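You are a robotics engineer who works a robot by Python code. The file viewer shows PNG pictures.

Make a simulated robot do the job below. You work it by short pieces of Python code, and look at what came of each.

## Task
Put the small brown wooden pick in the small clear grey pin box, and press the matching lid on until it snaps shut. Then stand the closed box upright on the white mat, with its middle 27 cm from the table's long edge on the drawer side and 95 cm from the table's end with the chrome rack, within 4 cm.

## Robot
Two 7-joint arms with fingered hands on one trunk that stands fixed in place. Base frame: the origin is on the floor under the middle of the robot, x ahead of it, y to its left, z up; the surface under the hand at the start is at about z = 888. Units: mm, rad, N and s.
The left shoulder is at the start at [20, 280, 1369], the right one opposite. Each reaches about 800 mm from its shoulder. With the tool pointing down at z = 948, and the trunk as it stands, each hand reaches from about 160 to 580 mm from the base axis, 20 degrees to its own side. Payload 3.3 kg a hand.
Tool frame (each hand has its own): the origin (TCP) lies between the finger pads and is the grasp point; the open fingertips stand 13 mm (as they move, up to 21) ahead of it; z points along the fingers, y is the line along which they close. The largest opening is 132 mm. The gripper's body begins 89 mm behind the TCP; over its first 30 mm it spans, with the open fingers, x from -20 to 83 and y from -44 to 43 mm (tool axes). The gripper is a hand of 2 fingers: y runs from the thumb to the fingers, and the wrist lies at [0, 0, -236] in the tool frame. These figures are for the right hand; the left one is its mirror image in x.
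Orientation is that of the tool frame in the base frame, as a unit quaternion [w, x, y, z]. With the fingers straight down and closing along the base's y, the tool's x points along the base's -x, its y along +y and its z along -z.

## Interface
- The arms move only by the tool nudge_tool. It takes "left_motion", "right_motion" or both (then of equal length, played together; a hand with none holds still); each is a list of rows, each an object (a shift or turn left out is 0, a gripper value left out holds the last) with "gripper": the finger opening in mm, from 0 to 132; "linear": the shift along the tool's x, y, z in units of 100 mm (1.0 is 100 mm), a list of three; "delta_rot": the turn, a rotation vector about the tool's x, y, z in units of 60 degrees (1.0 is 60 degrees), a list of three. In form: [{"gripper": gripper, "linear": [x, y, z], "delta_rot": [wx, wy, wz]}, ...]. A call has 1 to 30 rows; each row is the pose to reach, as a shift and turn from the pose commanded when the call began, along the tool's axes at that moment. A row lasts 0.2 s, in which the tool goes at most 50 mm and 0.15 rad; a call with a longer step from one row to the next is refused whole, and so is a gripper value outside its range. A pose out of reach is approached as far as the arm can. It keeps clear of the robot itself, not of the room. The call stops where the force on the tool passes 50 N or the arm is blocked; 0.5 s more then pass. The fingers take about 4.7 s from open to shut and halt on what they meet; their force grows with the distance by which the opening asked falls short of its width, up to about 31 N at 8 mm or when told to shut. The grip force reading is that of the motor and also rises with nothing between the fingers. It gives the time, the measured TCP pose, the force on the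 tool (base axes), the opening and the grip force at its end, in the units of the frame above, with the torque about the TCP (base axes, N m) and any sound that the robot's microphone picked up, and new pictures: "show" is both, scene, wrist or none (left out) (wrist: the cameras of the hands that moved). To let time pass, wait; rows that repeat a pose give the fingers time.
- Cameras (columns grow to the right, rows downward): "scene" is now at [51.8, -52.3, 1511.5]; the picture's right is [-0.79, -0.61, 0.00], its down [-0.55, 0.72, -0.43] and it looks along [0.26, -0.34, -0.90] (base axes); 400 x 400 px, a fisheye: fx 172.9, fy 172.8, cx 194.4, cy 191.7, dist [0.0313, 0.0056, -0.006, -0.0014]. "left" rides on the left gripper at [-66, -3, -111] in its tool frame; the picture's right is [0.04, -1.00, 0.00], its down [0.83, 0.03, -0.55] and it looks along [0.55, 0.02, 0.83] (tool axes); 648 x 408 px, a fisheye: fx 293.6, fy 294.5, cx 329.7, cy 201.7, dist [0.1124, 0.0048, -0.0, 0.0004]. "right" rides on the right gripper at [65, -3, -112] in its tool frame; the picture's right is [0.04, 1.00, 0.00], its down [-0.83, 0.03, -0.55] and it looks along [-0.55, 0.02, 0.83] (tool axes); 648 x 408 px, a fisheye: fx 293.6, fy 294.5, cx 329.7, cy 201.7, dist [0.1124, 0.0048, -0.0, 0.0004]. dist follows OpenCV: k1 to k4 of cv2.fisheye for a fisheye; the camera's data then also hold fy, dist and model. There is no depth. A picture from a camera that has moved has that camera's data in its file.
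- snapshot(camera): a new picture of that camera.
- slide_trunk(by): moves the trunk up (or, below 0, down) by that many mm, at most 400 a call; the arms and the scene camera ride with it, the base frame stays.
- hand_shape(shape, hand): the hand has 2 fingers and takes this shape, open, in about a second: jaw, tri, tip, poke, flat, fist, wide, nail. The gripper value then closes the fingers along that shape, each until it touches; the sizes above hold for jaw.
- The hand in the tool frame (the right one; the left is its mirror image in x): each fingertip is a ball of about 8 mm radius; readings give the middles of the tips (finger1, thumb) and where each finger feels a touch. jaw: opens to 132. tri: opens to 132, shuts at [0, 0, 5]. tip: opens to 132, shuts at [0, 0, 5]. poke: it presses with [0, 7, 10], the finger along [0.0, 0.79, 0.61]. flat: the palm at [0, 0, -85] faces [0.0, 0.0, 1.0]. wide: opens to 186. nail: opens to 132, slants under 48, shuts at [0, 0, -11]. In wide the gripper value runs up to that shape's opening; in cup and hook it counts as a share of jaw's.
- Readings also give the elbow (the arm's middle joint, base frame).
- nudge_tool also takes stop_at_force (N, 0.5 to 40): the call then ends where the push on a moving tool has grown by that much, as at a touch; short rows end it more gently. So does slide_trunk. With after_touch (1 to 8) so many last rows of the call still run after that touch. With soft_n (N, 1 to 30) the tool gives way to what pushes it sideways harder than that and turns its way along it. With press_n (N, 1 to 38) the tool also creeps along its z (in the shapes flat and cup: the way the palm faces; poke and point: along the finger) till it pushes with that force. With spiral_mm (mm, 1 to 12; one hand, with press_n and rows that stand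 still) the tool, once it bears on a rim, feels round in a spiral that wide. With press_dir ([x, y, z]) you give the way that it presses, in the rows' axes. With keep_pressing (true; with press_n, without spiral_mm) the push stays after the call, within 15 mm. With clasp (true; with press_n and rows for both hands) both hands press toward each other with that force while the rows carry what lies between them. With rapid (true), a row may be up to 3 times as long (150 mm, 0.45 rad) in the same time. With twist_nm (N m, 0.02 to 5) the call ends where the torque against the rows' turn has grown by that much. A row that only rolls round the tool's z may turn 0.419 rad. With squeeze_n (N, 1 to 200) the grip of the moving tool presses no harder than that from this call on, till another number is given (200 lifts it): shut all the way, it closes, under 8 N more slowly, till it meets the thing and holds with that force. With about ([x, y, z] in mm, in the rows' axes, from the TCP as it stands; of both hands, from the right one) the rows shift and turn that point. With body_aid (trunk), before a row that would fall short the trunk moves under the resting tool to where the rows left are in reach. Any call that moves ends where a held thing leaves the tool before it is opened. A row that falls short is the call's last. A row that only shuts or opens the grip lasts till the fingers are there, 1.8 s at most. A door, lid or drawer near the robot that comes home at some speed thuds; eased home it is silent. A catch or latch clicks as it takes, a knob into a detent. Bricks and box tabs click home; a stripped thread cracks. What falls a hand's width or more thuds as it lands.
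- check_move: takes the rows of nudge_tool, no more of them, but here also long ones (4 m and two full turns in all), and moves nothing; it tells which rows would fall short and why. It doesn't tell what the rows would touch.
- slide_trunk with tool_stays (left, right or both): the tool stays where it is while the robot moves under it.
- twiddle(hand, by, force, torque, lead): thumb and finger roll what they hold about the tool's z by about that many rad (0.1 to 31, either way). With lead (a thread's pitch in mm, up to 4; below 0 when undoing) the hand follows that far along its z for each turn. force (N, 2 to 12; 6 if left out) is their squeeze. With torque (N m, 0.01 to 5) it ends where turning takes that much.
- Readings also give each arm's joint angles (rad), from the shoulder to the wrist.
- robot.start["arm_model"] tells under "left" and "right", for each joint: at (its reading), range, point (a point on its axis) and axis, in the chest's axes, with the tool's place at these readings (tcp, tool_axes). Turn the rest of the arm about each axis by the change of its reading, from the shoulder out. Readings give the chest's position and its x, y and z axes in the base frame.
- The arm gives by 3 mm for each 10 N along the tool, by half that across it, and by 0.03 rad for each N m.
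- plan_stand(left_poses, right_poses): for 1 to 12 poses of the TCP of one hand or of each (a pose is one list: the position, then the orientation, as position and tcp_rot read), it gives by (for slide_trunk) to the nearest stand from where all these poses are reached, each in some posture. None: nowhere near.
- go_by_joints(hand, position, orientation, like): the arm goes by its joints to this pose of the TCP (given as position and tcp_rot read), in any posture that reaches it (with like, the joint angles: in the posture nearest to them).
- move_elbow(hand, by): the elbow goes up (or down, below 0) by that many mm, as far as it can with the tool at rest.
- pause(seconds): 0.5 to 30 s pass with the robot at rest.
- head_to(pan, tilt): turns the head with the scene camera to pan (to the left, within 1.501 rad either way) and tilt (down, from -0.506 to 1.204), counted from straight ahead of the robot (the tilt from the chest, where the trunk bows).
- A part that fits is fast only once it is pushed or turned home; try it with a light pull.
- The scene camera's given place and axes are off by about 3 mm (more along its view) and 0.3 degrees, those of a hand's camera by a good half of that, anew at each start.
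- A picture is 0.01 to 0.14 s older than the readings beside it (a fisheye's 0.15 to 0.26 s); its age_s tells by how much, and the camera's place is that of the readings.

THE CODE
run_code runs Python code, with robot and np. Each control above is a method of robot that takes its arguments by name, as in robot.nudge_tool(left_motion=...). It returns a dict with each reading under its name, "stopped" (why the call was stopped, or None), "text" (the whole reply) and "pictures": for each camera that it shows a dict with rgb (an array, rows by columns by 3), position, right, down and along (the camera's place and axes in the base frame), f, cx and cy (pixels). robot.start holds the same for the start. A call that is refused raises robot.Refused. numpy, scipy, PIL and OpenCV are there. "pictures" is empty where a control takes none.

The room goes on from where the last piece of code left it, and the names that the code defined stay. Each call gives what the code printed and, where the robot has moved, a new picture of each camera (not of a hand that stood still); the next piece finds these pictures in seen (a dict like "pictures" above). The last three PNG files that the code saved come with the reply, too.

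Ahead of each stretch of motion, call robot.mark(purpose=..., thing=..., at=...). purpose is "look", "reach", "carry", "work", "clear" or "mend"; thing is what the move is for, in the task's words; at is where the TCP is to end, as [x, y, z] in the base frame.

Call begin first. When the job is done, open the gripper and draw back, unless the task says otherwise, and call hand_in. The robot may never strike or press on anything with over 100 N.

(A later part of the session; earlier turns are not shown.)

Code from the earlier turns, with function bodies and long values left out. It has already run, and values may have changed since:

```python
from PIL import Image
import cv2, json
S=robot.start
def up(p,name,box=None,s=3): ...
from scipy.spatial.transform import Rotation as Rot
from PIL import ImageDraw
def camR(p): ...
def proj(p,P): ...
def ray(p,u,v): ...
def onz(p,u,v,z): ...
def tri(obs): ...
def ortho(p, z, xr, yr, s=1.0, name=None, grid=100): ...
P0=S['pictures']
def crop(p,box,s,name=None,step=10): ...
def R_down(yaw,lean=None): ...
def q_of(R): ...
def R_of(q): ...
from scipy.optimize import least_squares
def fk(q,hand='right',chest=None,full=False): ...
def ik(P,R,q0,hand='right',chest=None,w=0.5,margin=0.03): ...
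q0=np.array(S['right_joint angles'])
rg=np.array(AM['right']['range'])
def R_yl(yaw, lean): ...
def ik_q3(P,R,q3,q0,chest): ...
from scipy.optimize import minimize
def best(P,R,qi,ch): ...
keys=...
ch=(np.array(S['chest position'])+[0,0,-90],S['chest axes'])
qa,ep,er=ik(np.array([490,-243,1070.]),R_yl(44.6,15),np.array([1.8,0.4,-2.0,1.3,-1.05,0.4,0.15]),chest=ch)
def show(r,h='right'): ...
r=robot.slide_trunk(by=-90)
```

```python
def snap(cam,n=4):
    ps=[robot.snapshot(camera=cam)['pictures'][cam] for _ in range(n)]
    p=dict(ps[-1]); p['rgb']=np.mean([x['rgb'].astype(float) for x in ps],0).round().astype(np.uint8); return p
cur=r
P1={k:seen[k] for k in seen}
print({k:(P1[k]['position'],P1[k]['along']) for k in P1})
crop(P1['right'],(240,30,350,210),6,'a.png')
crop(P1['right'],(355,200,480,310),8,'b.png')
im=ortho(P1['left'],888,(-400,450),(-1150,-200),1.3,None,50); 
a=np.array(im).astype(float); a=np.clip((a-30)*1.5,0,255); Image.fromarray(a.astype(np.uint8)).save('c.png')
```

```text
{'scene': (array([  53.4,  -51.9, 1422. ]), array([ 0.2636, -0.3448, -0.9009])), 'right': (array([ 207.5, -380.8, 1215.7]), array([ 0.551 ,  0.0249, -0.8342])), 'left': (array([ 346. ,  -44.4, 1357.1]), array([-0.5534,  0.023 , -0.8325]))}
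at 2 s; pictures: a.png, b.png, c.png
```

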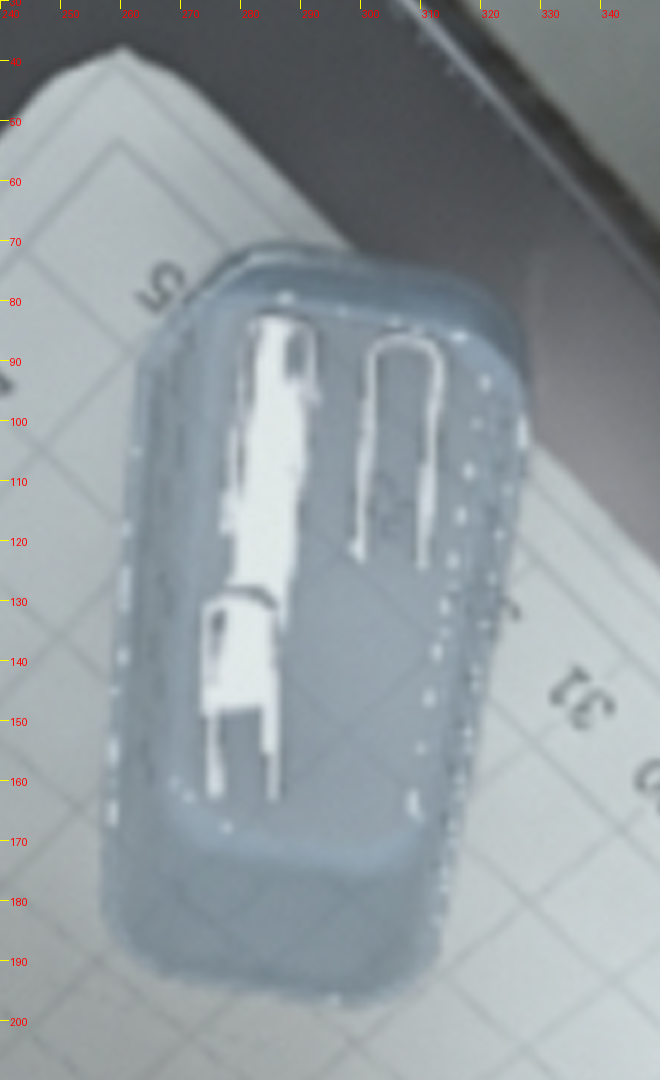

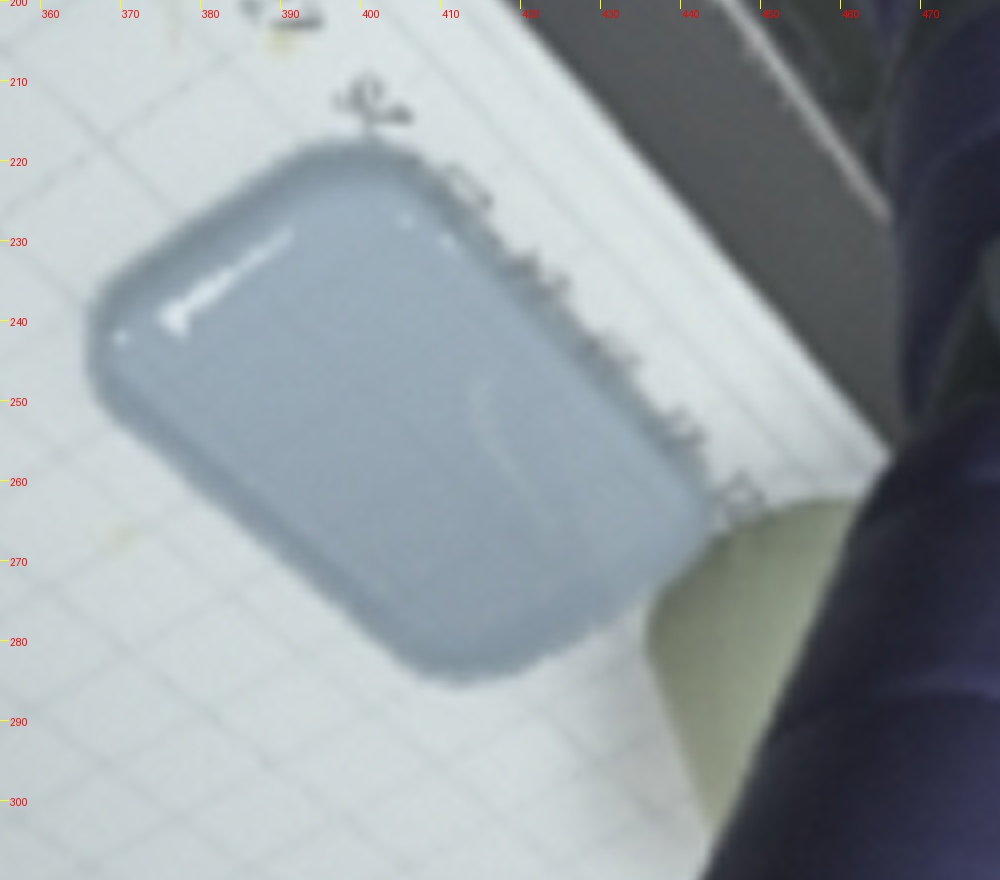

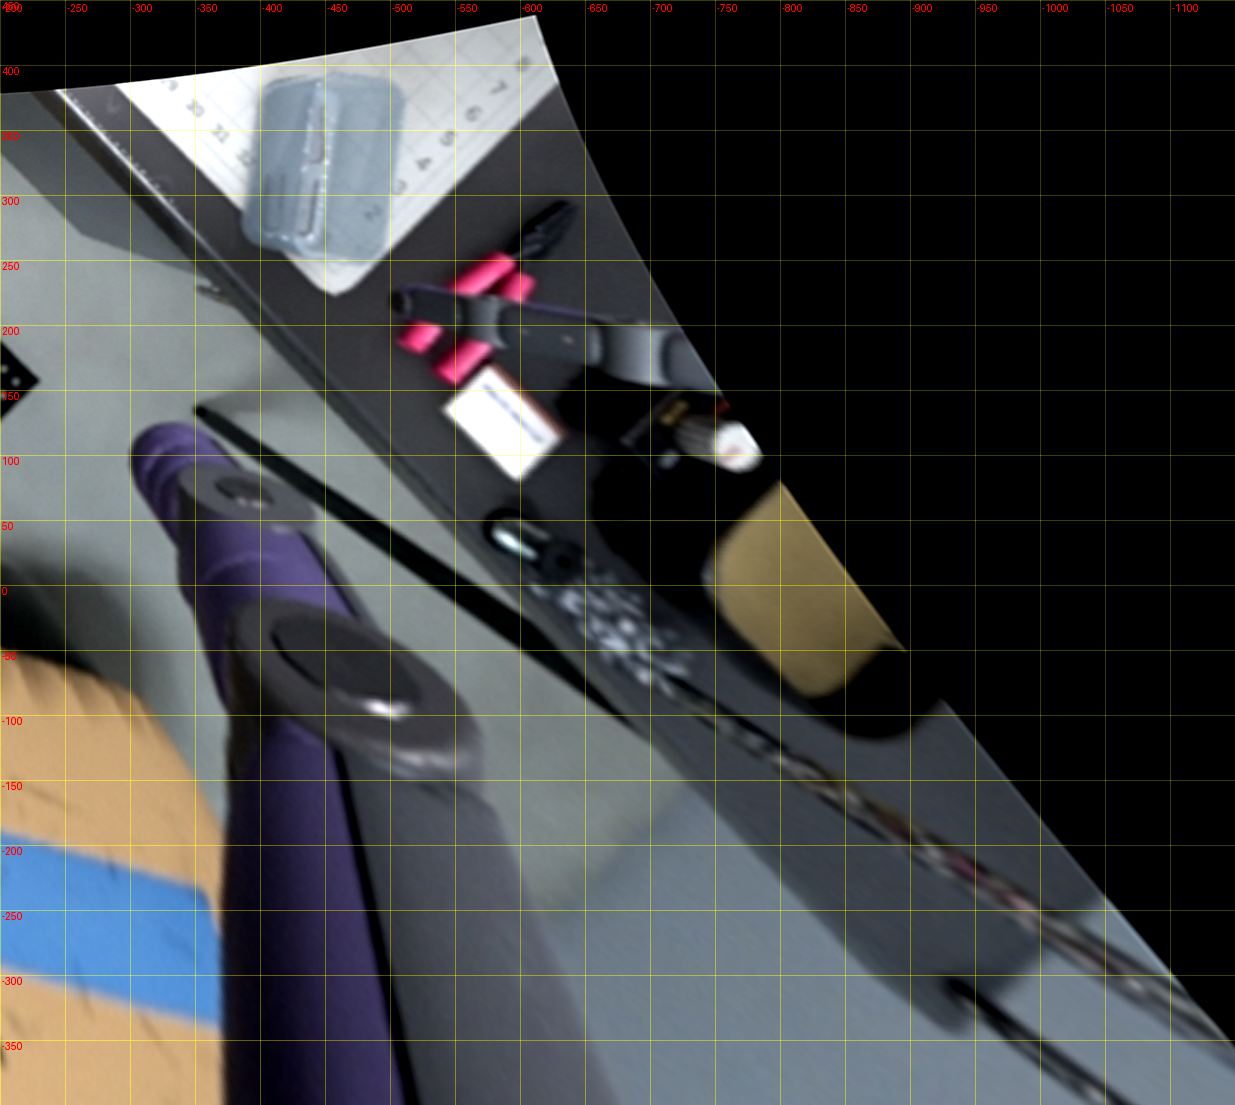

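```python
Pa=[490,-243,1075]
robot.mark(purpose='reach',thing='small brown wooden pick',at=Pa)
try:
    r=robot.go_by_joints(hand='right',position=Pa,orientation=q_of(R_yl(44.6,15)),like=[2.0,0.5,-2.05,1.48,-1.1,0.4,0.25]); cur=r; print(r['text'])
except robot.Refused as ex: print('refused',ex)
```

```text
t: 6.1
left_position: [281.1, -42.1, 1244.2]
left_tcp_rot: [0.0, 0.002, 1.0, 0.001]
left_force: [0.1, 0.4, 0.4]
left_moment: [0.01, -0.01, 0.0]
left_opening: 131.7
left_finger_force: 0.0
left_shape: jaw
left_fingertips: [[0.0, 74.0, 6.2], [0.4, -75.9, 4.9]]
left_joint angles: [2.756, -0.295, -2.025, 1.417, -0.705, 1.21, -1.119]
left_elbow: [138.8, 170.4, 1526.3]
right_position: [489.6, -242.9, 1075.0]
right_tcp_rot: [0.123, -0.376, 0.917, 0.052]
right_force: [0.0, -0.8, 0.0]
right_moment: [0.01, -0.01, 0.03]
right_opening: 131.9
right_finger_force: 0.1
right_shape: jaw
right_fingertips: [[0.5, 73.7, 5.5], [0.7, -74.0, 5.7]]
right_joint angles: [2.021, 0.574, -1.991, 1.536, -1.134, 0.321, 0.23]
right_elbow: [259.8, -417.3, 1379.1]
trunk travel left (down, up): [-560.0, 201.0]
chest position: [6.4, -2.0, 1287.7]
chest axes: [[0.9999, 0.0, -0.0125], [0.0, 1.0, 0.0016], [0.0125, -0.0016, 0.9999]]
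head pan, tilt: [-0.918, 1.119]
at 6 s; pictures: scene, right
```

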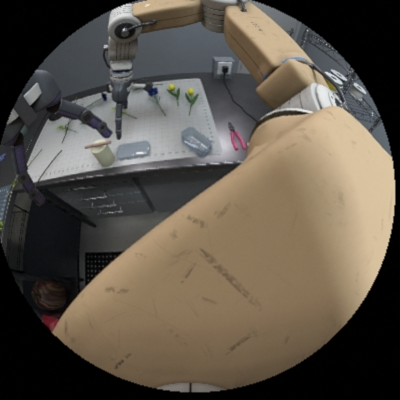

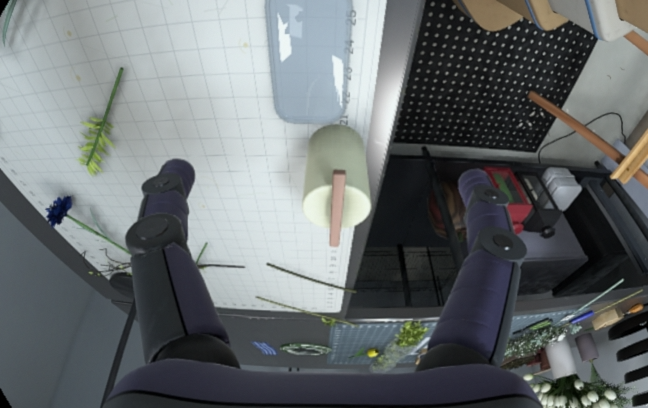

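```python
P2={'right':snap('right'),'scene':snap('scene')}
crop(P2['right'],(280,110,400,260),7,'a.png')
crop(P2['right'],(250,0,390,140),7,'b.png')
crop(P2['scene'],(70,110,170,180),12,'c.png')
print(P2['right']['position'],P2['right']['along'])
```

```text
[ 425.2 -308.3 1166.3] [ 0.5192  0.5453 -0.6581]
at 6 s; pictures: a.png, b.png, c.png
```

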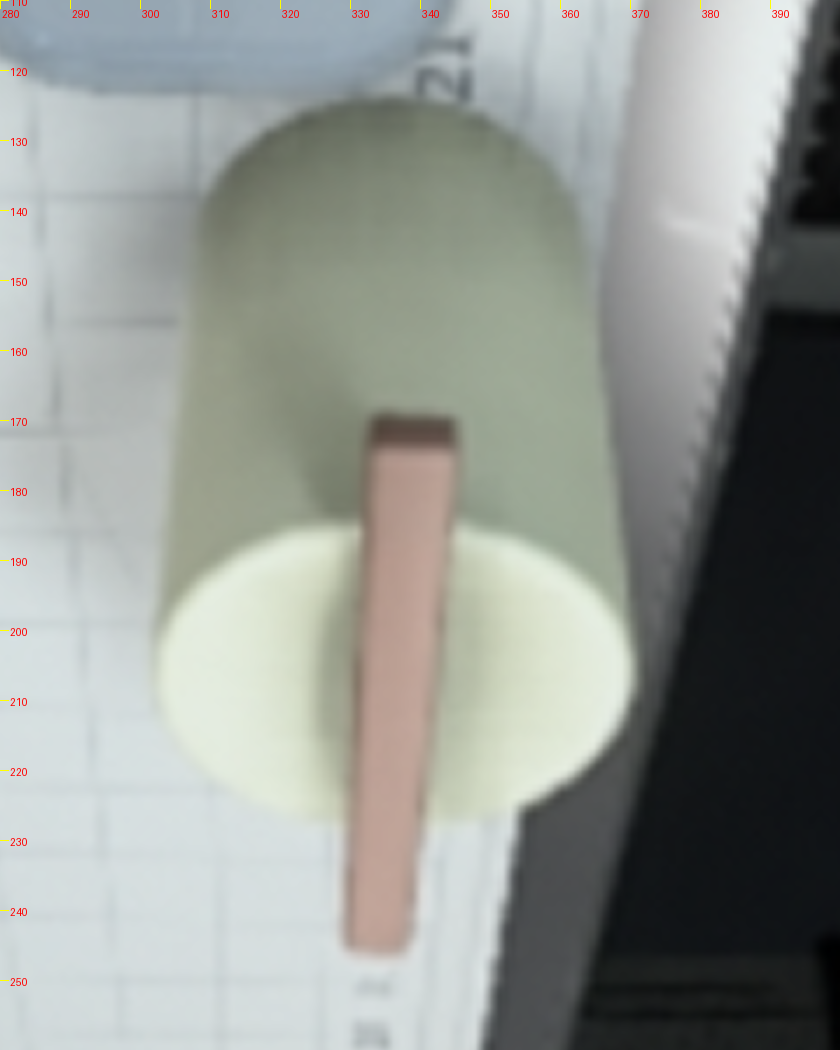

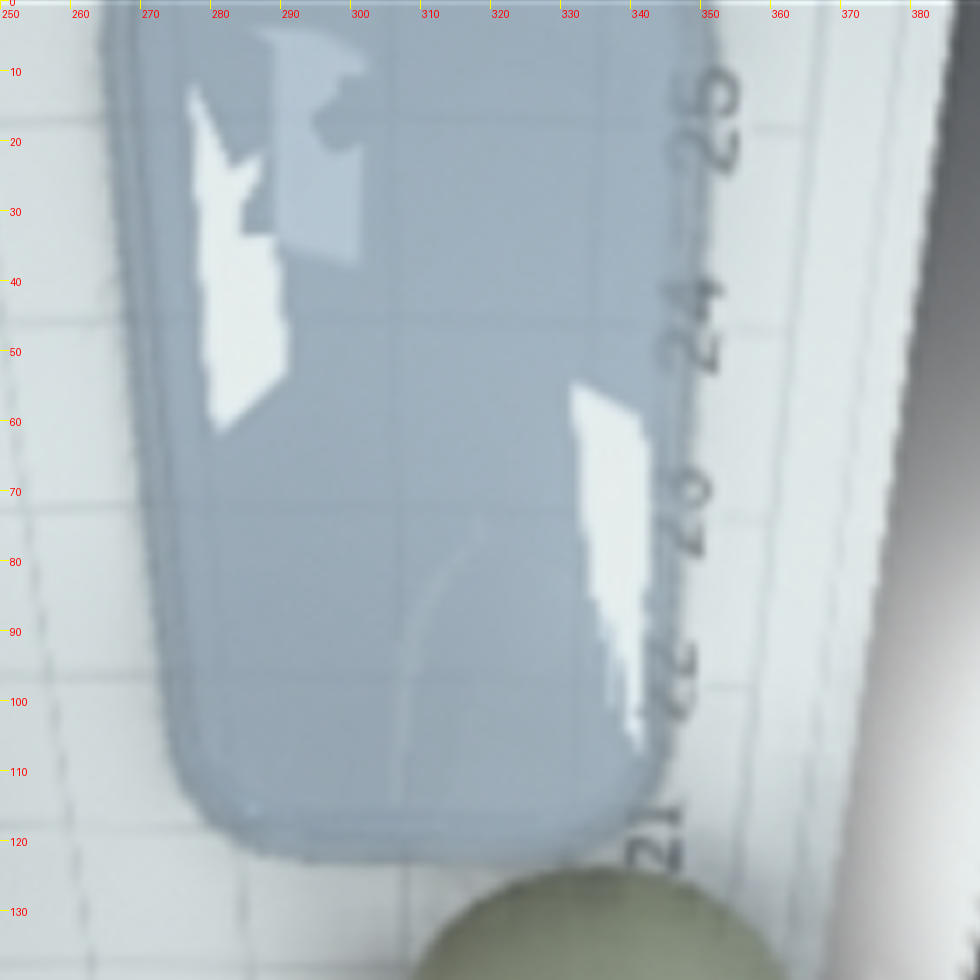

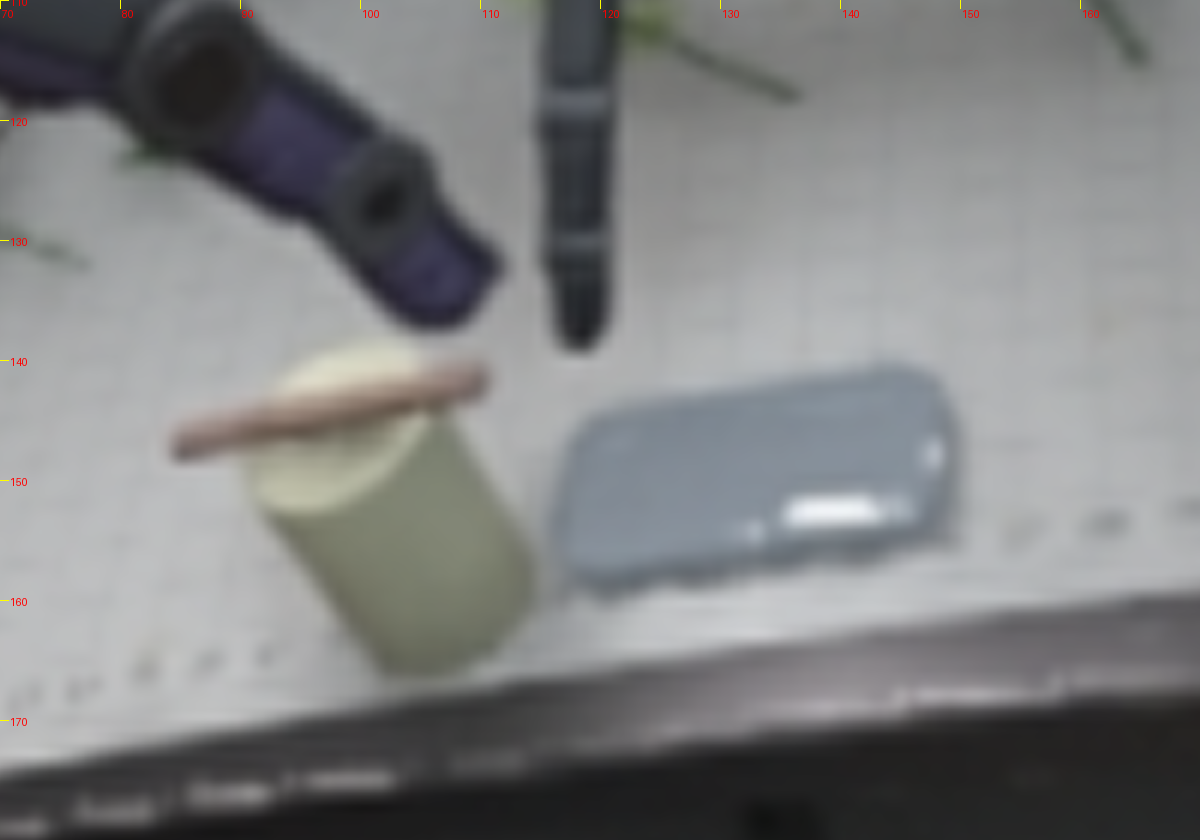

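```python
def plane(p,O,ang,z,ar,br,s=2.0,gray=False):
    # picture: right=a (along ang), up=b
    e=np.array([np.cos(np.radians(ang)),np.sin(np.radians(ang))]); n=np.array([-e[1],e[0]])
    A,B=np.meshgrid(np.arange(ar[0],ar[1]+1e-6,1/s),np.arange(br[1],br[0]-1e-6,-1/s))
    P=np.stack([O[0]+A*e[0]+B*n[0],O[1]+A*e[1]+B*n[1],np.full_like(A,z)],-1)
    uv=proj(p,P).astype(np.float32)
    src=p['rgb'].astype(np.float32).mean(2) if gray else p['rgb']
    return cv2.remap(src,uv[...,0],uv[...,1],cv2.INTER_CUBIC)
O=onz(P1['right'],259.5,53.5,890)[:2]; print(O,onz(P0['right'],274.5,46.3,890))
ims=[plane(p,O,44,890,(-30,700),(-330,50),1.6) for p in (P0['right'],P1['right'],P2['right'])]
a=np.vstack(ims).astype(np.float32); a=np.clip(128+(a-cv2.GaussianBlur(a,(0,0),8))*5,0,255)*0.6+a*0.4
Image.fromarray(a.astype(np.uint8)).save('a.png')
```

```text
[ 239.25391359 -452.16702852] [ 239.02152457 -452.55779654  890.        ]
at 6 s; pictures: a.png
```

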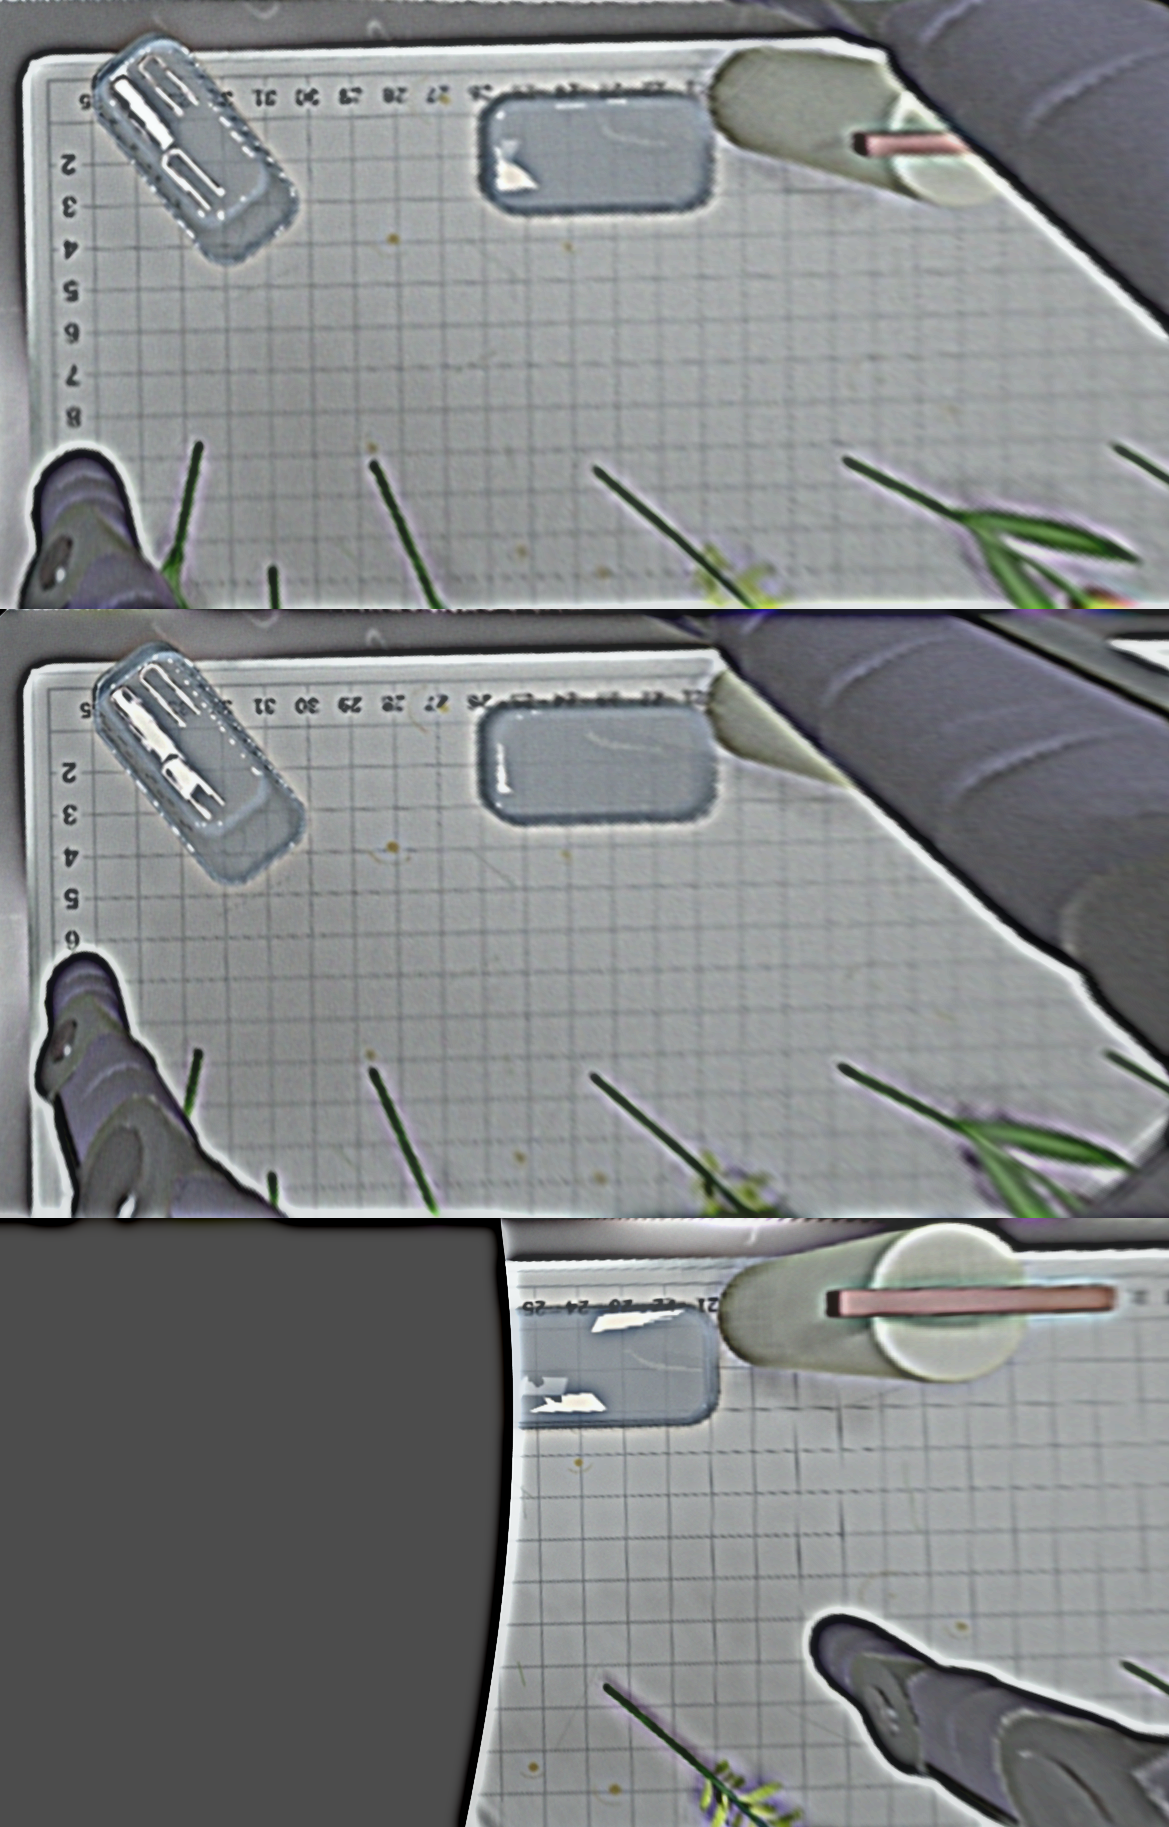

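```python
from scipy.ndimage import gaussian_filter1d
mat=np.array([239.2,-452.3,45.0,27.0,26.2,890.]) # Ox,Oy,ang,pa,pb,z
def gridP(m,ij):
    e=np.array([np.cos(np.radians(m[2])),np.sin(np.radians(m[2]))]); n=np.array([e[1],-e[0]])
    ij=np.asarray(ij,float); xy=m[:2]+ij[:,:1]*m[3]*e+ij[:,1:]*m[4]*n
    return np.c_[xy,np.full(len(xy),m[5])]
def detect(p,m,maxd=560):
    out=[]; e=np.array([np.cos(np.radians(m[2])),np.sin(np.radians(m[2]))]); n=np.array([-e[1],e[0]])
    G=p['rgb'].astype(np.float32).mean(2); H,W=G.shape
    t=np.arange(-11,11.01,0.5); A,B=np.meshgrid(t,t)
    for i in range(1,34):
        for j in range(1,20):
            P=gridP(m,[[i,j]])[0]
            if np.linalg.norm(P-p['position'])>maxd or (p['position'][2]-P[2])/np.linalg.norm(P-p['position'])<0.45: continue
            Q=np.stack([P[0]+A*e[0]+B*n[0],P[1]+A*e[1]+B*n[1],np.full_like(A,P[2])],-1); uv=proj(p,Q).astype(np.float32)
            if uv.min()<2 or uv[...,0].max()>W-3 or uv[...,1].max()>H-3: continue
            g=cv2.remap(G,uv[...,0],uv[...,1],cv2.INTER_CUBIC)
            if g.mean()<120 or g.std()>7: continue
            off=[]
            for ax in (0,1):
                pr=g.mean(ax); pr=pr-np.polyval(np.polyfit(t,pr,1),t); d=gaussian_filter1d(pr,2,order=2)
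                k=np.argmax(d[8:-8])+8
                rest=np.delete(d,np.arange(k-7,k+8))
                if d[k]<0.1 or d[k]<3*np.abs(rest).max() : break
                off.append(t[k]+0.25*(d[k-1]-d[k+1])/(d[k-1]-2*d[k]+d[k+1]))
            if len(off)==2:
                out.append([i,j,*proj(p,np.r_[P[:2]+off[0]*e+off[1]*n,P[2]])])
    return np.array(out)
def adj(p,d):
    # d: shift(3, cam axes), rotvec(3, cam axes)
    R=camR(p); u_,_,v_=np.linalg.svd(R); R=u_@v_
    q=dict(p); q['position']=p['position']+np.array(d[:3])@R
    R2=Rot.from_rotvec(d[3:]).as_matrix().T@R; q['right'],q['down'],q['along']=R2; return q
views=[P0['right'],P1['right'],P2['right']]
dets=[detect(p,mat) for p in views]; print([len(d) for d in dets])
HE=np.zeros(6)
def bundle(verbose=True):
    global HE,mat,cams
    N=len(views)
    def f(x):
        m=x[:6]; he=x[6:12]; res=[he[:3]/2,he[3:]/0.003,[(m[5]-ZM[0])/ZM[1]]]
        for k in range(N):
            d=x[12+6*k:18+6*k]; res+= [d[:3]/0.5,d[3:]/0.002]
            if len(dets[k]): res.append(((proj(adj(views[k],he+d),gridP(m,dets[k][:,:2]))-dets[k][:,2:])/0.3).ravel())
        return np.concatenate(res)
    s=least_squares(f,np.r_[mat,HE,np.zeros(6*N)],loss='soft_l1',x_scale='jac'); x=s.x
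    mat=x[:6]; HE=x[6:12]; cams=[adj(views[k],HE+x[12+6*k:18+6*k]) for k in range(N)]
    print('mat',mat.round(2),'HE',HE[:3].round(2),HE[3:].round(4))
    for k in range(N):
        if verbose or k==N-1: print(k,len(dets[k]),x[12+6*k:15+6*k].round(2),x[15+6*k:18+6*k].round(4),'rms',np.sqrt(np.mean((proj(cams[k],gridP(mat,dets[k][:,:2]))-dets[k][:,2:])**2)).round(2) if len(dets[k]) else None)
ZM=(889,3)
bundle()
dets=[detect(p,mat) for p in cams]; bundle()
```

```text
[1, 6, 9]
mat [ 237.12 -451.89   45.31   27.5    26.81  886.8 ] HE [ 1.22 -0.4  -4.22] [ 0.0004  0.0017 -0.0005]
0 1 [0.05 0.02 0.02] [-0.0002  0.0004  0.0001] rms 0.02
1 6 [ 0.09  0.04 -0.05] [-0.0003  0.0004  0.0002] rms 0.1
2 9 [-0.07 -0.09 -0.09] [ 0.0007 -0.0001 -0.0004] rms 0.22
mat [ 237.24 -451.1    45.29   27.49   26.75  887.15] HE [ 0.93 -0.66 -4.21] [-0.001   0.004   0.0002]
0 2 [0.03 0.01 0.02] [-0.0001  0.0003  0.0001] rms 0.09
1 8 [ 0.13  0.01 -0.03] [-0.0002  0.0007  0.0001] rms 0.1
2 47 [-0.1  -0.06 -0.11] [-0.0002  0.0002 -0.0001] rms 0.17
at 6 s; pictures: none, as the robot has not moved
```

```python
def detect(p,m,maxd=620):
    out=[]; e=np.array([np.cos(np.radians(m[2])),np.sin(np.radians(m[2]))]); n=np.array([-e[1],e[0]])
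    G=p['rgb'].astype(np.float32).mean(2); H,W=G.shape
    BR=p['rgb'][...,2].astype(np.float32)-p['rgb'][...,0]
    t=np.arange(-12,12.01,0.5); A,B=np.meshgrid(t,t)
    for i in range(1,34):
        for j in range(1,20):
            P=gridP(m,[[i,j]])[0]; D=np.linalg.norm(P-p['position'])
            if D>maxd or (p['position'][2]-P[2])/D<0.4: continue
            Q=np.stack([P[0]+A*e[0]+B*n[0],P[1]+A*e[1]+B*n[1],np.full_like(A,P[2])],-1); uv=proj(p,Q).astype(np.float32)
            if uv.min()<2 or uv[...,0].max()>W-3 or uv[...,1].max()>H-3: continue
            g=cv2.remap(G,uv[...,0],uv[...,1],cv2.INTER_CUBIC)
            if g.mean()<120 or g.std()>6 or cv2.remap(BR,uv[...,0],uv[...,1],cv2.INTER_LINEAR).mean()>20: continue
            off=[]
            for ax in (0,1):
                pr=g.mean(ax); bb=None
                e0=np.var(pr-np.polyval(np.polyfit(t,pr,2),t))
                for sg in (0.7,1.2,2.0):
                    cs=np.arange(-6,6.01,0.1); T=np.exp(-(t[None]-cs[:,None])**2/2/sg**2)
                    V=np.vander(t,3); Pj=np.eye(len(t))-V@np.linalg.pinv(V); T=T@Pj; T/=np.linalg.norm(T,axis=1,keepdims=True)
                    y=Pj@pr; cc=-T@y/np.linalg.norm(y); k=cc.argmax()
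                    if bb is None or cc[k]>bb[0]: bb=(cc[k],cs[k])
                if bb[0]<0.88 or abs(bb[1])>5.8: break
                off.append(bb[1])
            if len(off)==2:
                out.append([i,j,*proj(p,np.r_[P[:2]+off[0]*e+off[1]*n,P[2]])])
    return np.array(out)
dets=[detect(p,mat) for p in cams]; bundle()
dets=[detect(p,mat) for p in cams]; bundle()
```

```text
mat [ 236.82 -453.07   45.24   27.57   26.84  887.01] HE [ 0.03 -1.27 -5.48] [-0.0022  0.002  -0.0007]
0 98 [0.14 0.03 0.13] [-0.0005 -0.0001 -0.0004] rms 0.18
1 111 [ 0.11 -0.25  0.01] [-0.0011  0.0003 -0.0009] rms 0.17
2 150 [-0.27  0.13 -0.29] [0.0007 0.0006 0.0009] rms 0.23
mat [ 236.89 -453.01   45.24   27.56   26.83  886.99] HE [ 0.02 -1.25 -5.39] [-0.0022  0.0021 -0.0007]
0 98 [0.14 0.02 0.13] [-0.0006 -0.0001 -0.0004] rms 0.18
1 111 [ 0.1  -0.24  0.  ] [-0.0011  0.0004 -0.0009] rms 0.17
2 151 [-0.26  0.13 -0.28] [0.0008 0.0005 0.0009] rms 0.23
at 6 s; pictures: none, as the robot has not moved
```

```python
def overlay(p,box,s,curves,name=None):
    im=crop(p,box,s); d=ImageDraw.Draw(im)
    for C,col in curves:
        uv=(proj(p,np.array(C))-box[:2])*s
        if len(uv)==1: d.ellipse([uv[0,0]-2,uv[0,1]-2,uv[0,0]+2,uv[0,1]+2],fill=col)
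        else: d.line([tuple(x) for x in uv],fill=col,width=1)
    if name: im.save(name)
    return im
def ball(p,C,rad):
    v=C-p['position']; v/=np.linalg.norm(v); a=np.cross(v,[0.3,0.2,1]); a/=np.linalg.norm(a); b=np.cross(v,a); t=np.linspace(0,2*np.pi,50)[:,None]
    return C+rad*(np.cos(t)*a+np.sin(t)*b)
def hcat(ims,name):
    W=sum(i.width for i in ims); H=max(i.height for i in ims); o=Image.new('RGB',(W,H)); x=0
    for i in ims: o.paste(i,(x,0)); x+=i.width
    o.save(name)
tips=R_of(cur['right_tcp_rot']).apply(cur['right_fingertips'])+cur['right_position']
ims=[]
for p in (P2['right'],adj(P2['right'],HE)):
    for bx,tp in [((140,150,210,220),tips[1]),((445,160,515,230),tips[0])]:
        ims.append(overlay(p,bx,6,[(ball(p,tp,8),'red'),([tp],'red')]))
hcat(ims,'a.png')
c0,c1,c2=cams
print('near end top mid',tri([(c0,443.3,266.8),(c2,338.8,173.7)]))
for z in [986,990,994,998]:
    a_,b_=onz(c2,302,205,z),onz(c2,370.6,205,z); f_,g_=onz(c2,336.5,184.2,z),onz(c2,335,227.7,z)
    print(z,'top dia',np.linalg.norm(a_-b_).round(1),np.linalg.norm(f_-g_).round(1),((f_+g_)/2).round(1),'near',f_.round(1))
print('base near',onz(c2,336,123.8,mat[5]).round(1))
```

```text
near end top mid (array([ 532.66204661, -183.96384323,  991.31156309]), [array([-0.2, -0.2]), array([0.2, 0.5])])
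986 top dia 66.2 65.4 [ 568.2 -148.8  986. ] near [ 545.8 -172.5  986. ]
990 top dia 64.8 64.0 [ 565.1 -152.3  990. ] near [ 543.1 -175.6  990. ]
994 top dia 63.3 62.5 [ 561.9 -155.9  994. ] near [ 540.4 -178.6  994. ]
998 top dia 61.9 61.1 [ 558.7 -159.5  998. ] near [ 537.6 -181.7  998. ]
base near [ 547.5 -170.   887. ]
at 6 s; pictures: a.png
```

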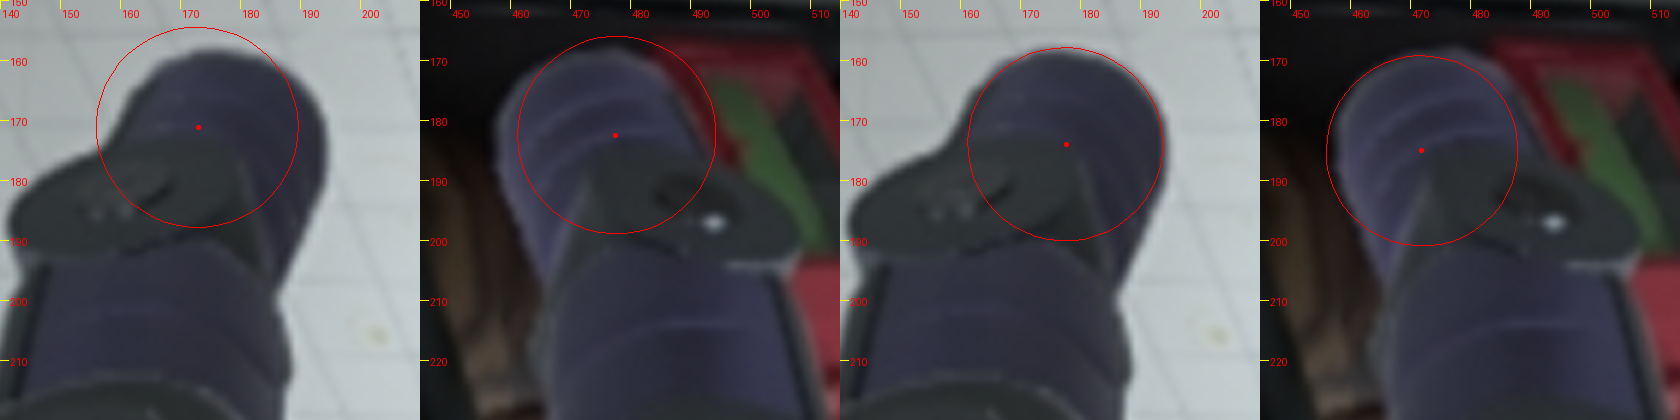

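```python
zt=990.5
A1,A2,B1,B2=[onz(c2,u,v,zt) for u,v in [(332.5,173.7),(345.4,174),(329,245.8),(338.4,246.3)]]
A_,B_=(A1+A2)/2,(B1+B2)/2; PK=(A_+B_)/2; pk_yaw=np.degrees(np.arctan2(*(B_-A_)[[1,0]]))
print('pick',PK.round(1),'len',np.linalg.norm(A_-B_).round(1),'w',np.linalg.norm(A1-A2).round(1),np.linalg.norm(B1-B2).round(1),'yaw',pk_yaw)
for z in (983,984,985,986): print(z,onz(c2,339,169,z).round(1),A_.round(1))
def rrect(cx,cy,yaw,L,W,rad,z,n=10,m=0):
    pts=[]
    for sx,sy,a0 in [(1,1,0),(-1,1,90),(-1,-1,180),(1,-1,270)]:
        for a in np.radians(np.linspace(a0,a0+90,n)): pts.append([sx*(L/2-rad)+rad*np.cos(a),sy*(W/2-rad)+rad*np.sin(a)])
    pts.append(pts[0]); pts=np.array(pts); c_,s_=np.cos(np.radians(yaw)),np.sin(np.radians(yaw))
    return np.c_[cx+pts[:,0]*c_-pts[:,1]*s_,cy+pts[:,0]*s_+pts[:,1]*c_,np.full(len(pts),z)]
def planeim(p,O,ang,z,ar,br,s,gain=1.0,step=10):
    a=plane(p,O,ang,z,ar,br,s).astype(np.float32); a=np.clip((a-a.mean())*gain+150,0,255) if gain!=1 else a
    im=Image.fromarray(a.astype(np.uint8)); d=ImageDraw.Draw(im,'RGBA')
    for x in range(int(np.ceil(ar[0]/step))*step,ar[1]+1,step):
        d.line([((x-ar[0])*s,0),((x-ar[0])*s,im.height)],fill=(255,255,0,110 if x==0 else 35)); d.text(((x-ar[0])*s+2,2),str(x),fill=(255,0,0,255))
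    for y in range(int(np.ceil(br[0]/step))*step,br[1]+1,step):
        d.line([(0,(br[1]-y)*s),(im.width,(br[1]-y)*s)],fill=(255,255,0,110 if y==0 else 35)); d.text((2,(br[1]-y)*s),str(y),fill=(255,0,0,255))
    return im
def grid_im(ims,nc,name):
    w=max(i.width for i in ims); h=max(i.height for i in ims); o=Image.new('RGB',(w*nc,h*((len(ims)+nc-1)//nc)))
    for k,i in enumerate(ims): o.paste(i,((k%nc)*w,(k//nc)*h))
    o.save(name)
grid_im([planeim(p,(322,-420),-6,935,(-90,90),(-60,70),4,2) for p in (c0,c1,P0['left'],P1['left'])],2,'a.png')
grid_im([planeim(p,(520,-245),45,887,(-90,90),(-55,55),4,2) for p in (c0,c1,c2,P2['scene'])],2,'b.png')
```

```text
pick [ 572.1 -144.2  990.5] len 111.3 w 10.8 10.6 yaw 45.263569452439796
983 [ 533.8 -182.6  983. ] [ 532.9 -183.7  990.5]
984 [ 533.2 -183.2  984. ] [ 532.9 -183.7  990.5]
985 [ 532.6 -183.9  985. ] [ 532.9 -183.7  990.5]
986 [ 532.  -184.6  986. ] [ 532.9 -183.7  990.5]
at 6 s; pictures: a.png, b.png
```

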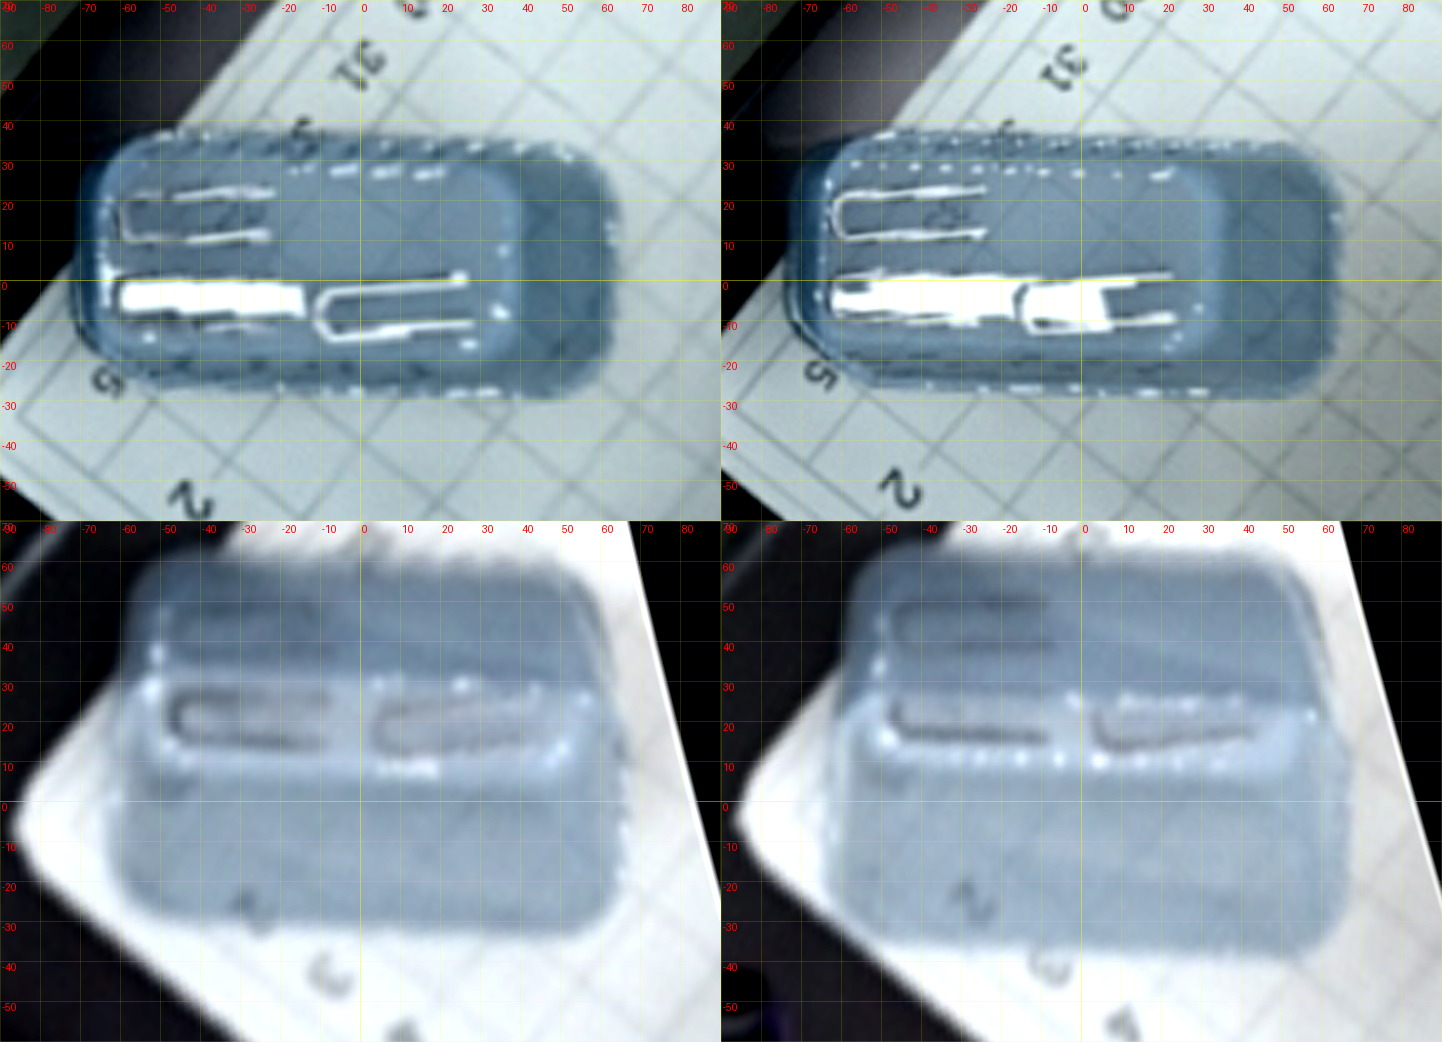

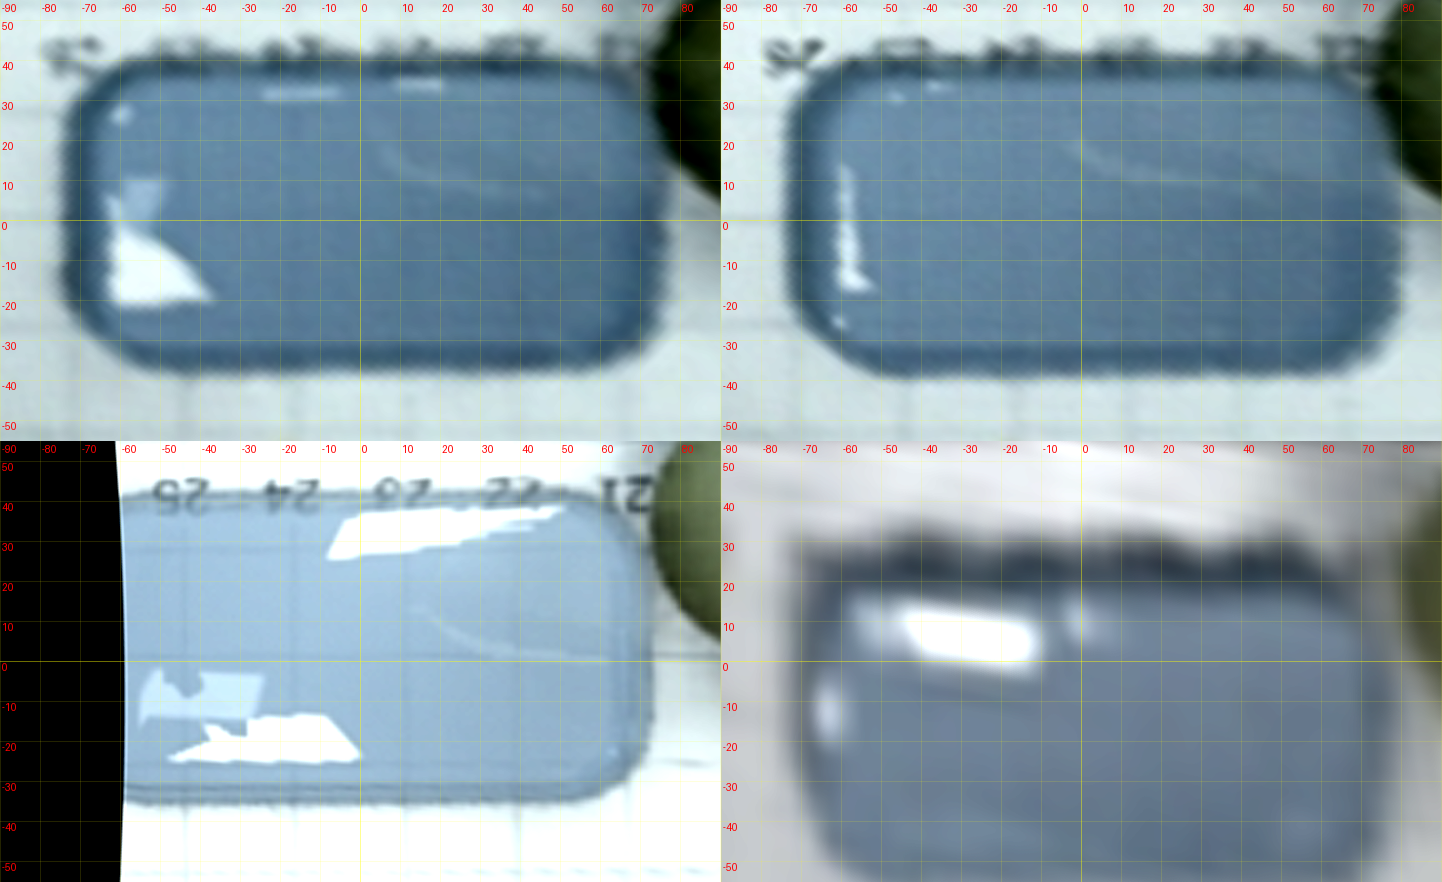

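```python
from scipy.spatial.transform import Slerp
from scipy.interpolate import PchipInterpolator
def pose(): return np.array(cur['right_position'],float),R_of(cur['right_tcp_rot'])
def rows_for(wps,grip=None,n=None,v=30,base=None,ease=True):
    # wps: list of (P,R); smooth path through them
    p0,r0=base if base is not None else pose()
    Ps=np.array([p0]+[np.array(w[0],float) for w in wps]); Rs=Rot.concatenate([r0]+[w[1] for w in wps])
    seg=np.array([max(np.linalg.norm(Ps[i+1]-Ps[i]),330*(Rs[i].inv()*Rs[i+1]).magnitude(),1e-3) for i in range(len(wps))])
    s=np.r_[0,np.cumsum(seg)]; f=PchipInterpolator(s,Ps); sl=Slerp(s,Rs)
    if n is None: n=int(np.clip(np.ceil(s[-1]*(1.57 if ease else 1)/v),2,30))
    t=np.arange(1,n+1)/n; t=(1-np.cos(np.pi*t))/2 if ease else t
    rows=[]
    for x in np.clip(t*s[-1],0,s[-1]):
        row={'linear':(r0.inv().apply(f(x)-p0)/100).tolist(),'delta_rot':((r0.inv()*sl(x)).as_rotvec()/(np.pi/3)).tolist()}
        if grip is not None: row['gripper']=float(grip)
        rows.append(row)
    return rows
def go(wps,grip=None,n=None,v=30,base=None,ease=True,check=True,**kw):
    global cur
    rows=rows_for(wps,grip,n,v,base,ease)
    cur=robot.nudge_tool(right_motion=rows,**kw); show(cur); extra(cur); return cur
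KN=set(S.keys())
def extra(r):
    print('tips',r['right_fingertips'],{k:v for k,v in r.items() if k not in KN})
def chk(wps,**kw): print(robot.check_move(right_motion=rows_for(wps,**kw))['text'])
Rp=R_yl(pk_yaw,13)
G=np.array([PK[0],PK[1],984.5])
for lean in (8,10,13):
    R_=R_yl(pk_yaw,lean); print(lean); chk([(G+[0,0,40],R_),(G+[0,0,0],R_)],n=20)
```

```text
8
right hand would fall short: row 13, 14, 15, 16, 17, 18, 19, 20 (row 13: joint 3 at its end (1 is at the shoulder); short by 4.0 mm and 0.017 rad; another posture of the arm reaches the last pose; with body_aid the robot looks for a place from which the rows are in reach)
right fingertips at the last pose, as now bent (base frame): [[520.0, -92.0, 979.0], [625.0, -197.0, 979.0]]
10
every row is in reach
right fingertips at the last pose, as now bent (base frame): [[520.0, -92.0, 979.0], [625.0, -196.0, 979.0]]
13
every row is in reach
right fingertips at the last pose, as now bent (base frame): [[520.0, -92.0, 979.0], [626.0, -196.0, 979.0]]
at 6 s; pictures: scene
```

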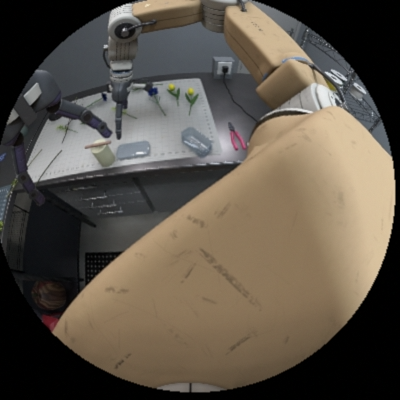

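```python
Rp=R_yl(pk_yaw,12)
robot.mark(purpose='reach',thing='small brown wooden pick',at=G.round(1).tolist())
cur=robot.hand_shape(shape='nail',hand='right'); show(cur); extra(cur)
go([(G+[0,0,35],Rp)],grip=24,n=19)
```

```text
t 7.0 stopped None pos [489.6, -243.0, 1074.9] rot [0.122, -0.376, 0.917, 0.051] F [-0.7, -0.8, -0.9] M [0.01, -0.01, 0.0] open 131.9 grip 0.1 q [2.021, 0.574, -1.991, 1.536, -1.134, 0.323, 0.23] chest [6.4, -2.0, 1287.7]
tips [[0.5, 73.7, 5.5], [0.7, -74.0, 5.7]] {}
t 13.7 stopped None pos [572.5, -145.4, 1019.6] rot [0.097, -0.383, 0.918, 0.039] F [1.0, -0.1, -0.7] M [-0.03, -0.01, -0.01] open 23.6 grip 0.1 q [1.782, -0.068, -2.264, 0.609, -1.033, 0.682, 0.084] chest [6.0, -0.5, 1286.9]
tips [[-0.4, 20.0, -11.4], [-0.1, -20.2, -11.0]] {"right joints allow a turn about the tool's z of": [3.142, -3.491]}
at 14 s; pictures: scene, right
```

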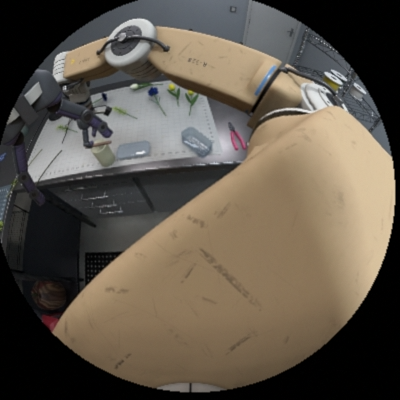

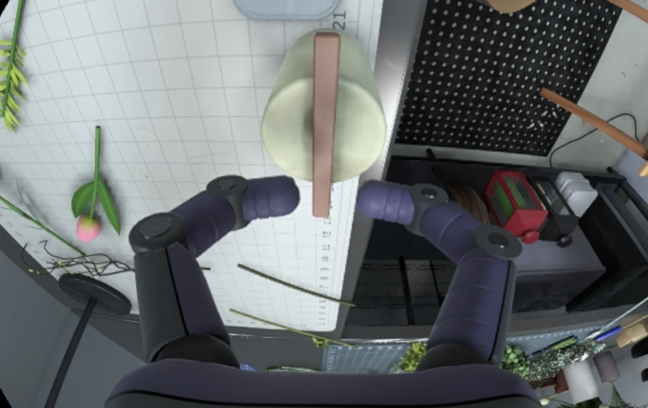

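```python
def addview(p):
    views.append(p); dets.append(detect(adj(p,HE),mat)); bundle(False); return cams[-1]
P3=snap('right'); c3=addview(P3); c0,c1,c2=cams[:3]
def toolpt(p,st,u,v,x=10):
    R_=R_of(st['right_tcp_rot']); q=adj(p,HE)
    o=R_.inv().apply(q['position']-st['right_position']); d=R_.inv().apply(ray(q,u,v)); return (o+d*(x-o[0])/d[0]).round(1)
for u,v,x in [(161,183,10),(153,228,11),(491,193.5,10),(502,241,11)]: print('open',toolpt(P0['right'],S,u,v,x))
for u,v,x in [(228,185,10),(157,226,11),(429,192,10),(498,238,11)]: print('nail',toolpt(P3,cur,u,v,x))
crop(P3,(200,10,450,240),5,'a.png')
sn=snap('scene'); crop(sn,(50,50,170,180),8,'b.png')
```

```text
mat [ 239.32 -448.75   45.01   27.26   26.53  888.99] HE [ 3.48 -0.01 -1.75] [-0.0022  0.0002  0.002 ]
3 36 [0.96 0.42 0.32] [ 0.0001  0.0005 -0.0001] rms 0.16
open [ 10.  -65.2 -15. ]
open [ 11.  -52.9 -44.7]
open [ 10.   71.4 -15. ]
open [ 11.   59.9 -46.2]
nail [ 10.  -35.8 -19.4]
nail [ 11.  -51.4 -47. ]
nail [ 10.   41.6 -19.7]
nail [ 11.  57. -48.]
at 14 s; pictures: a.png, b.png
```

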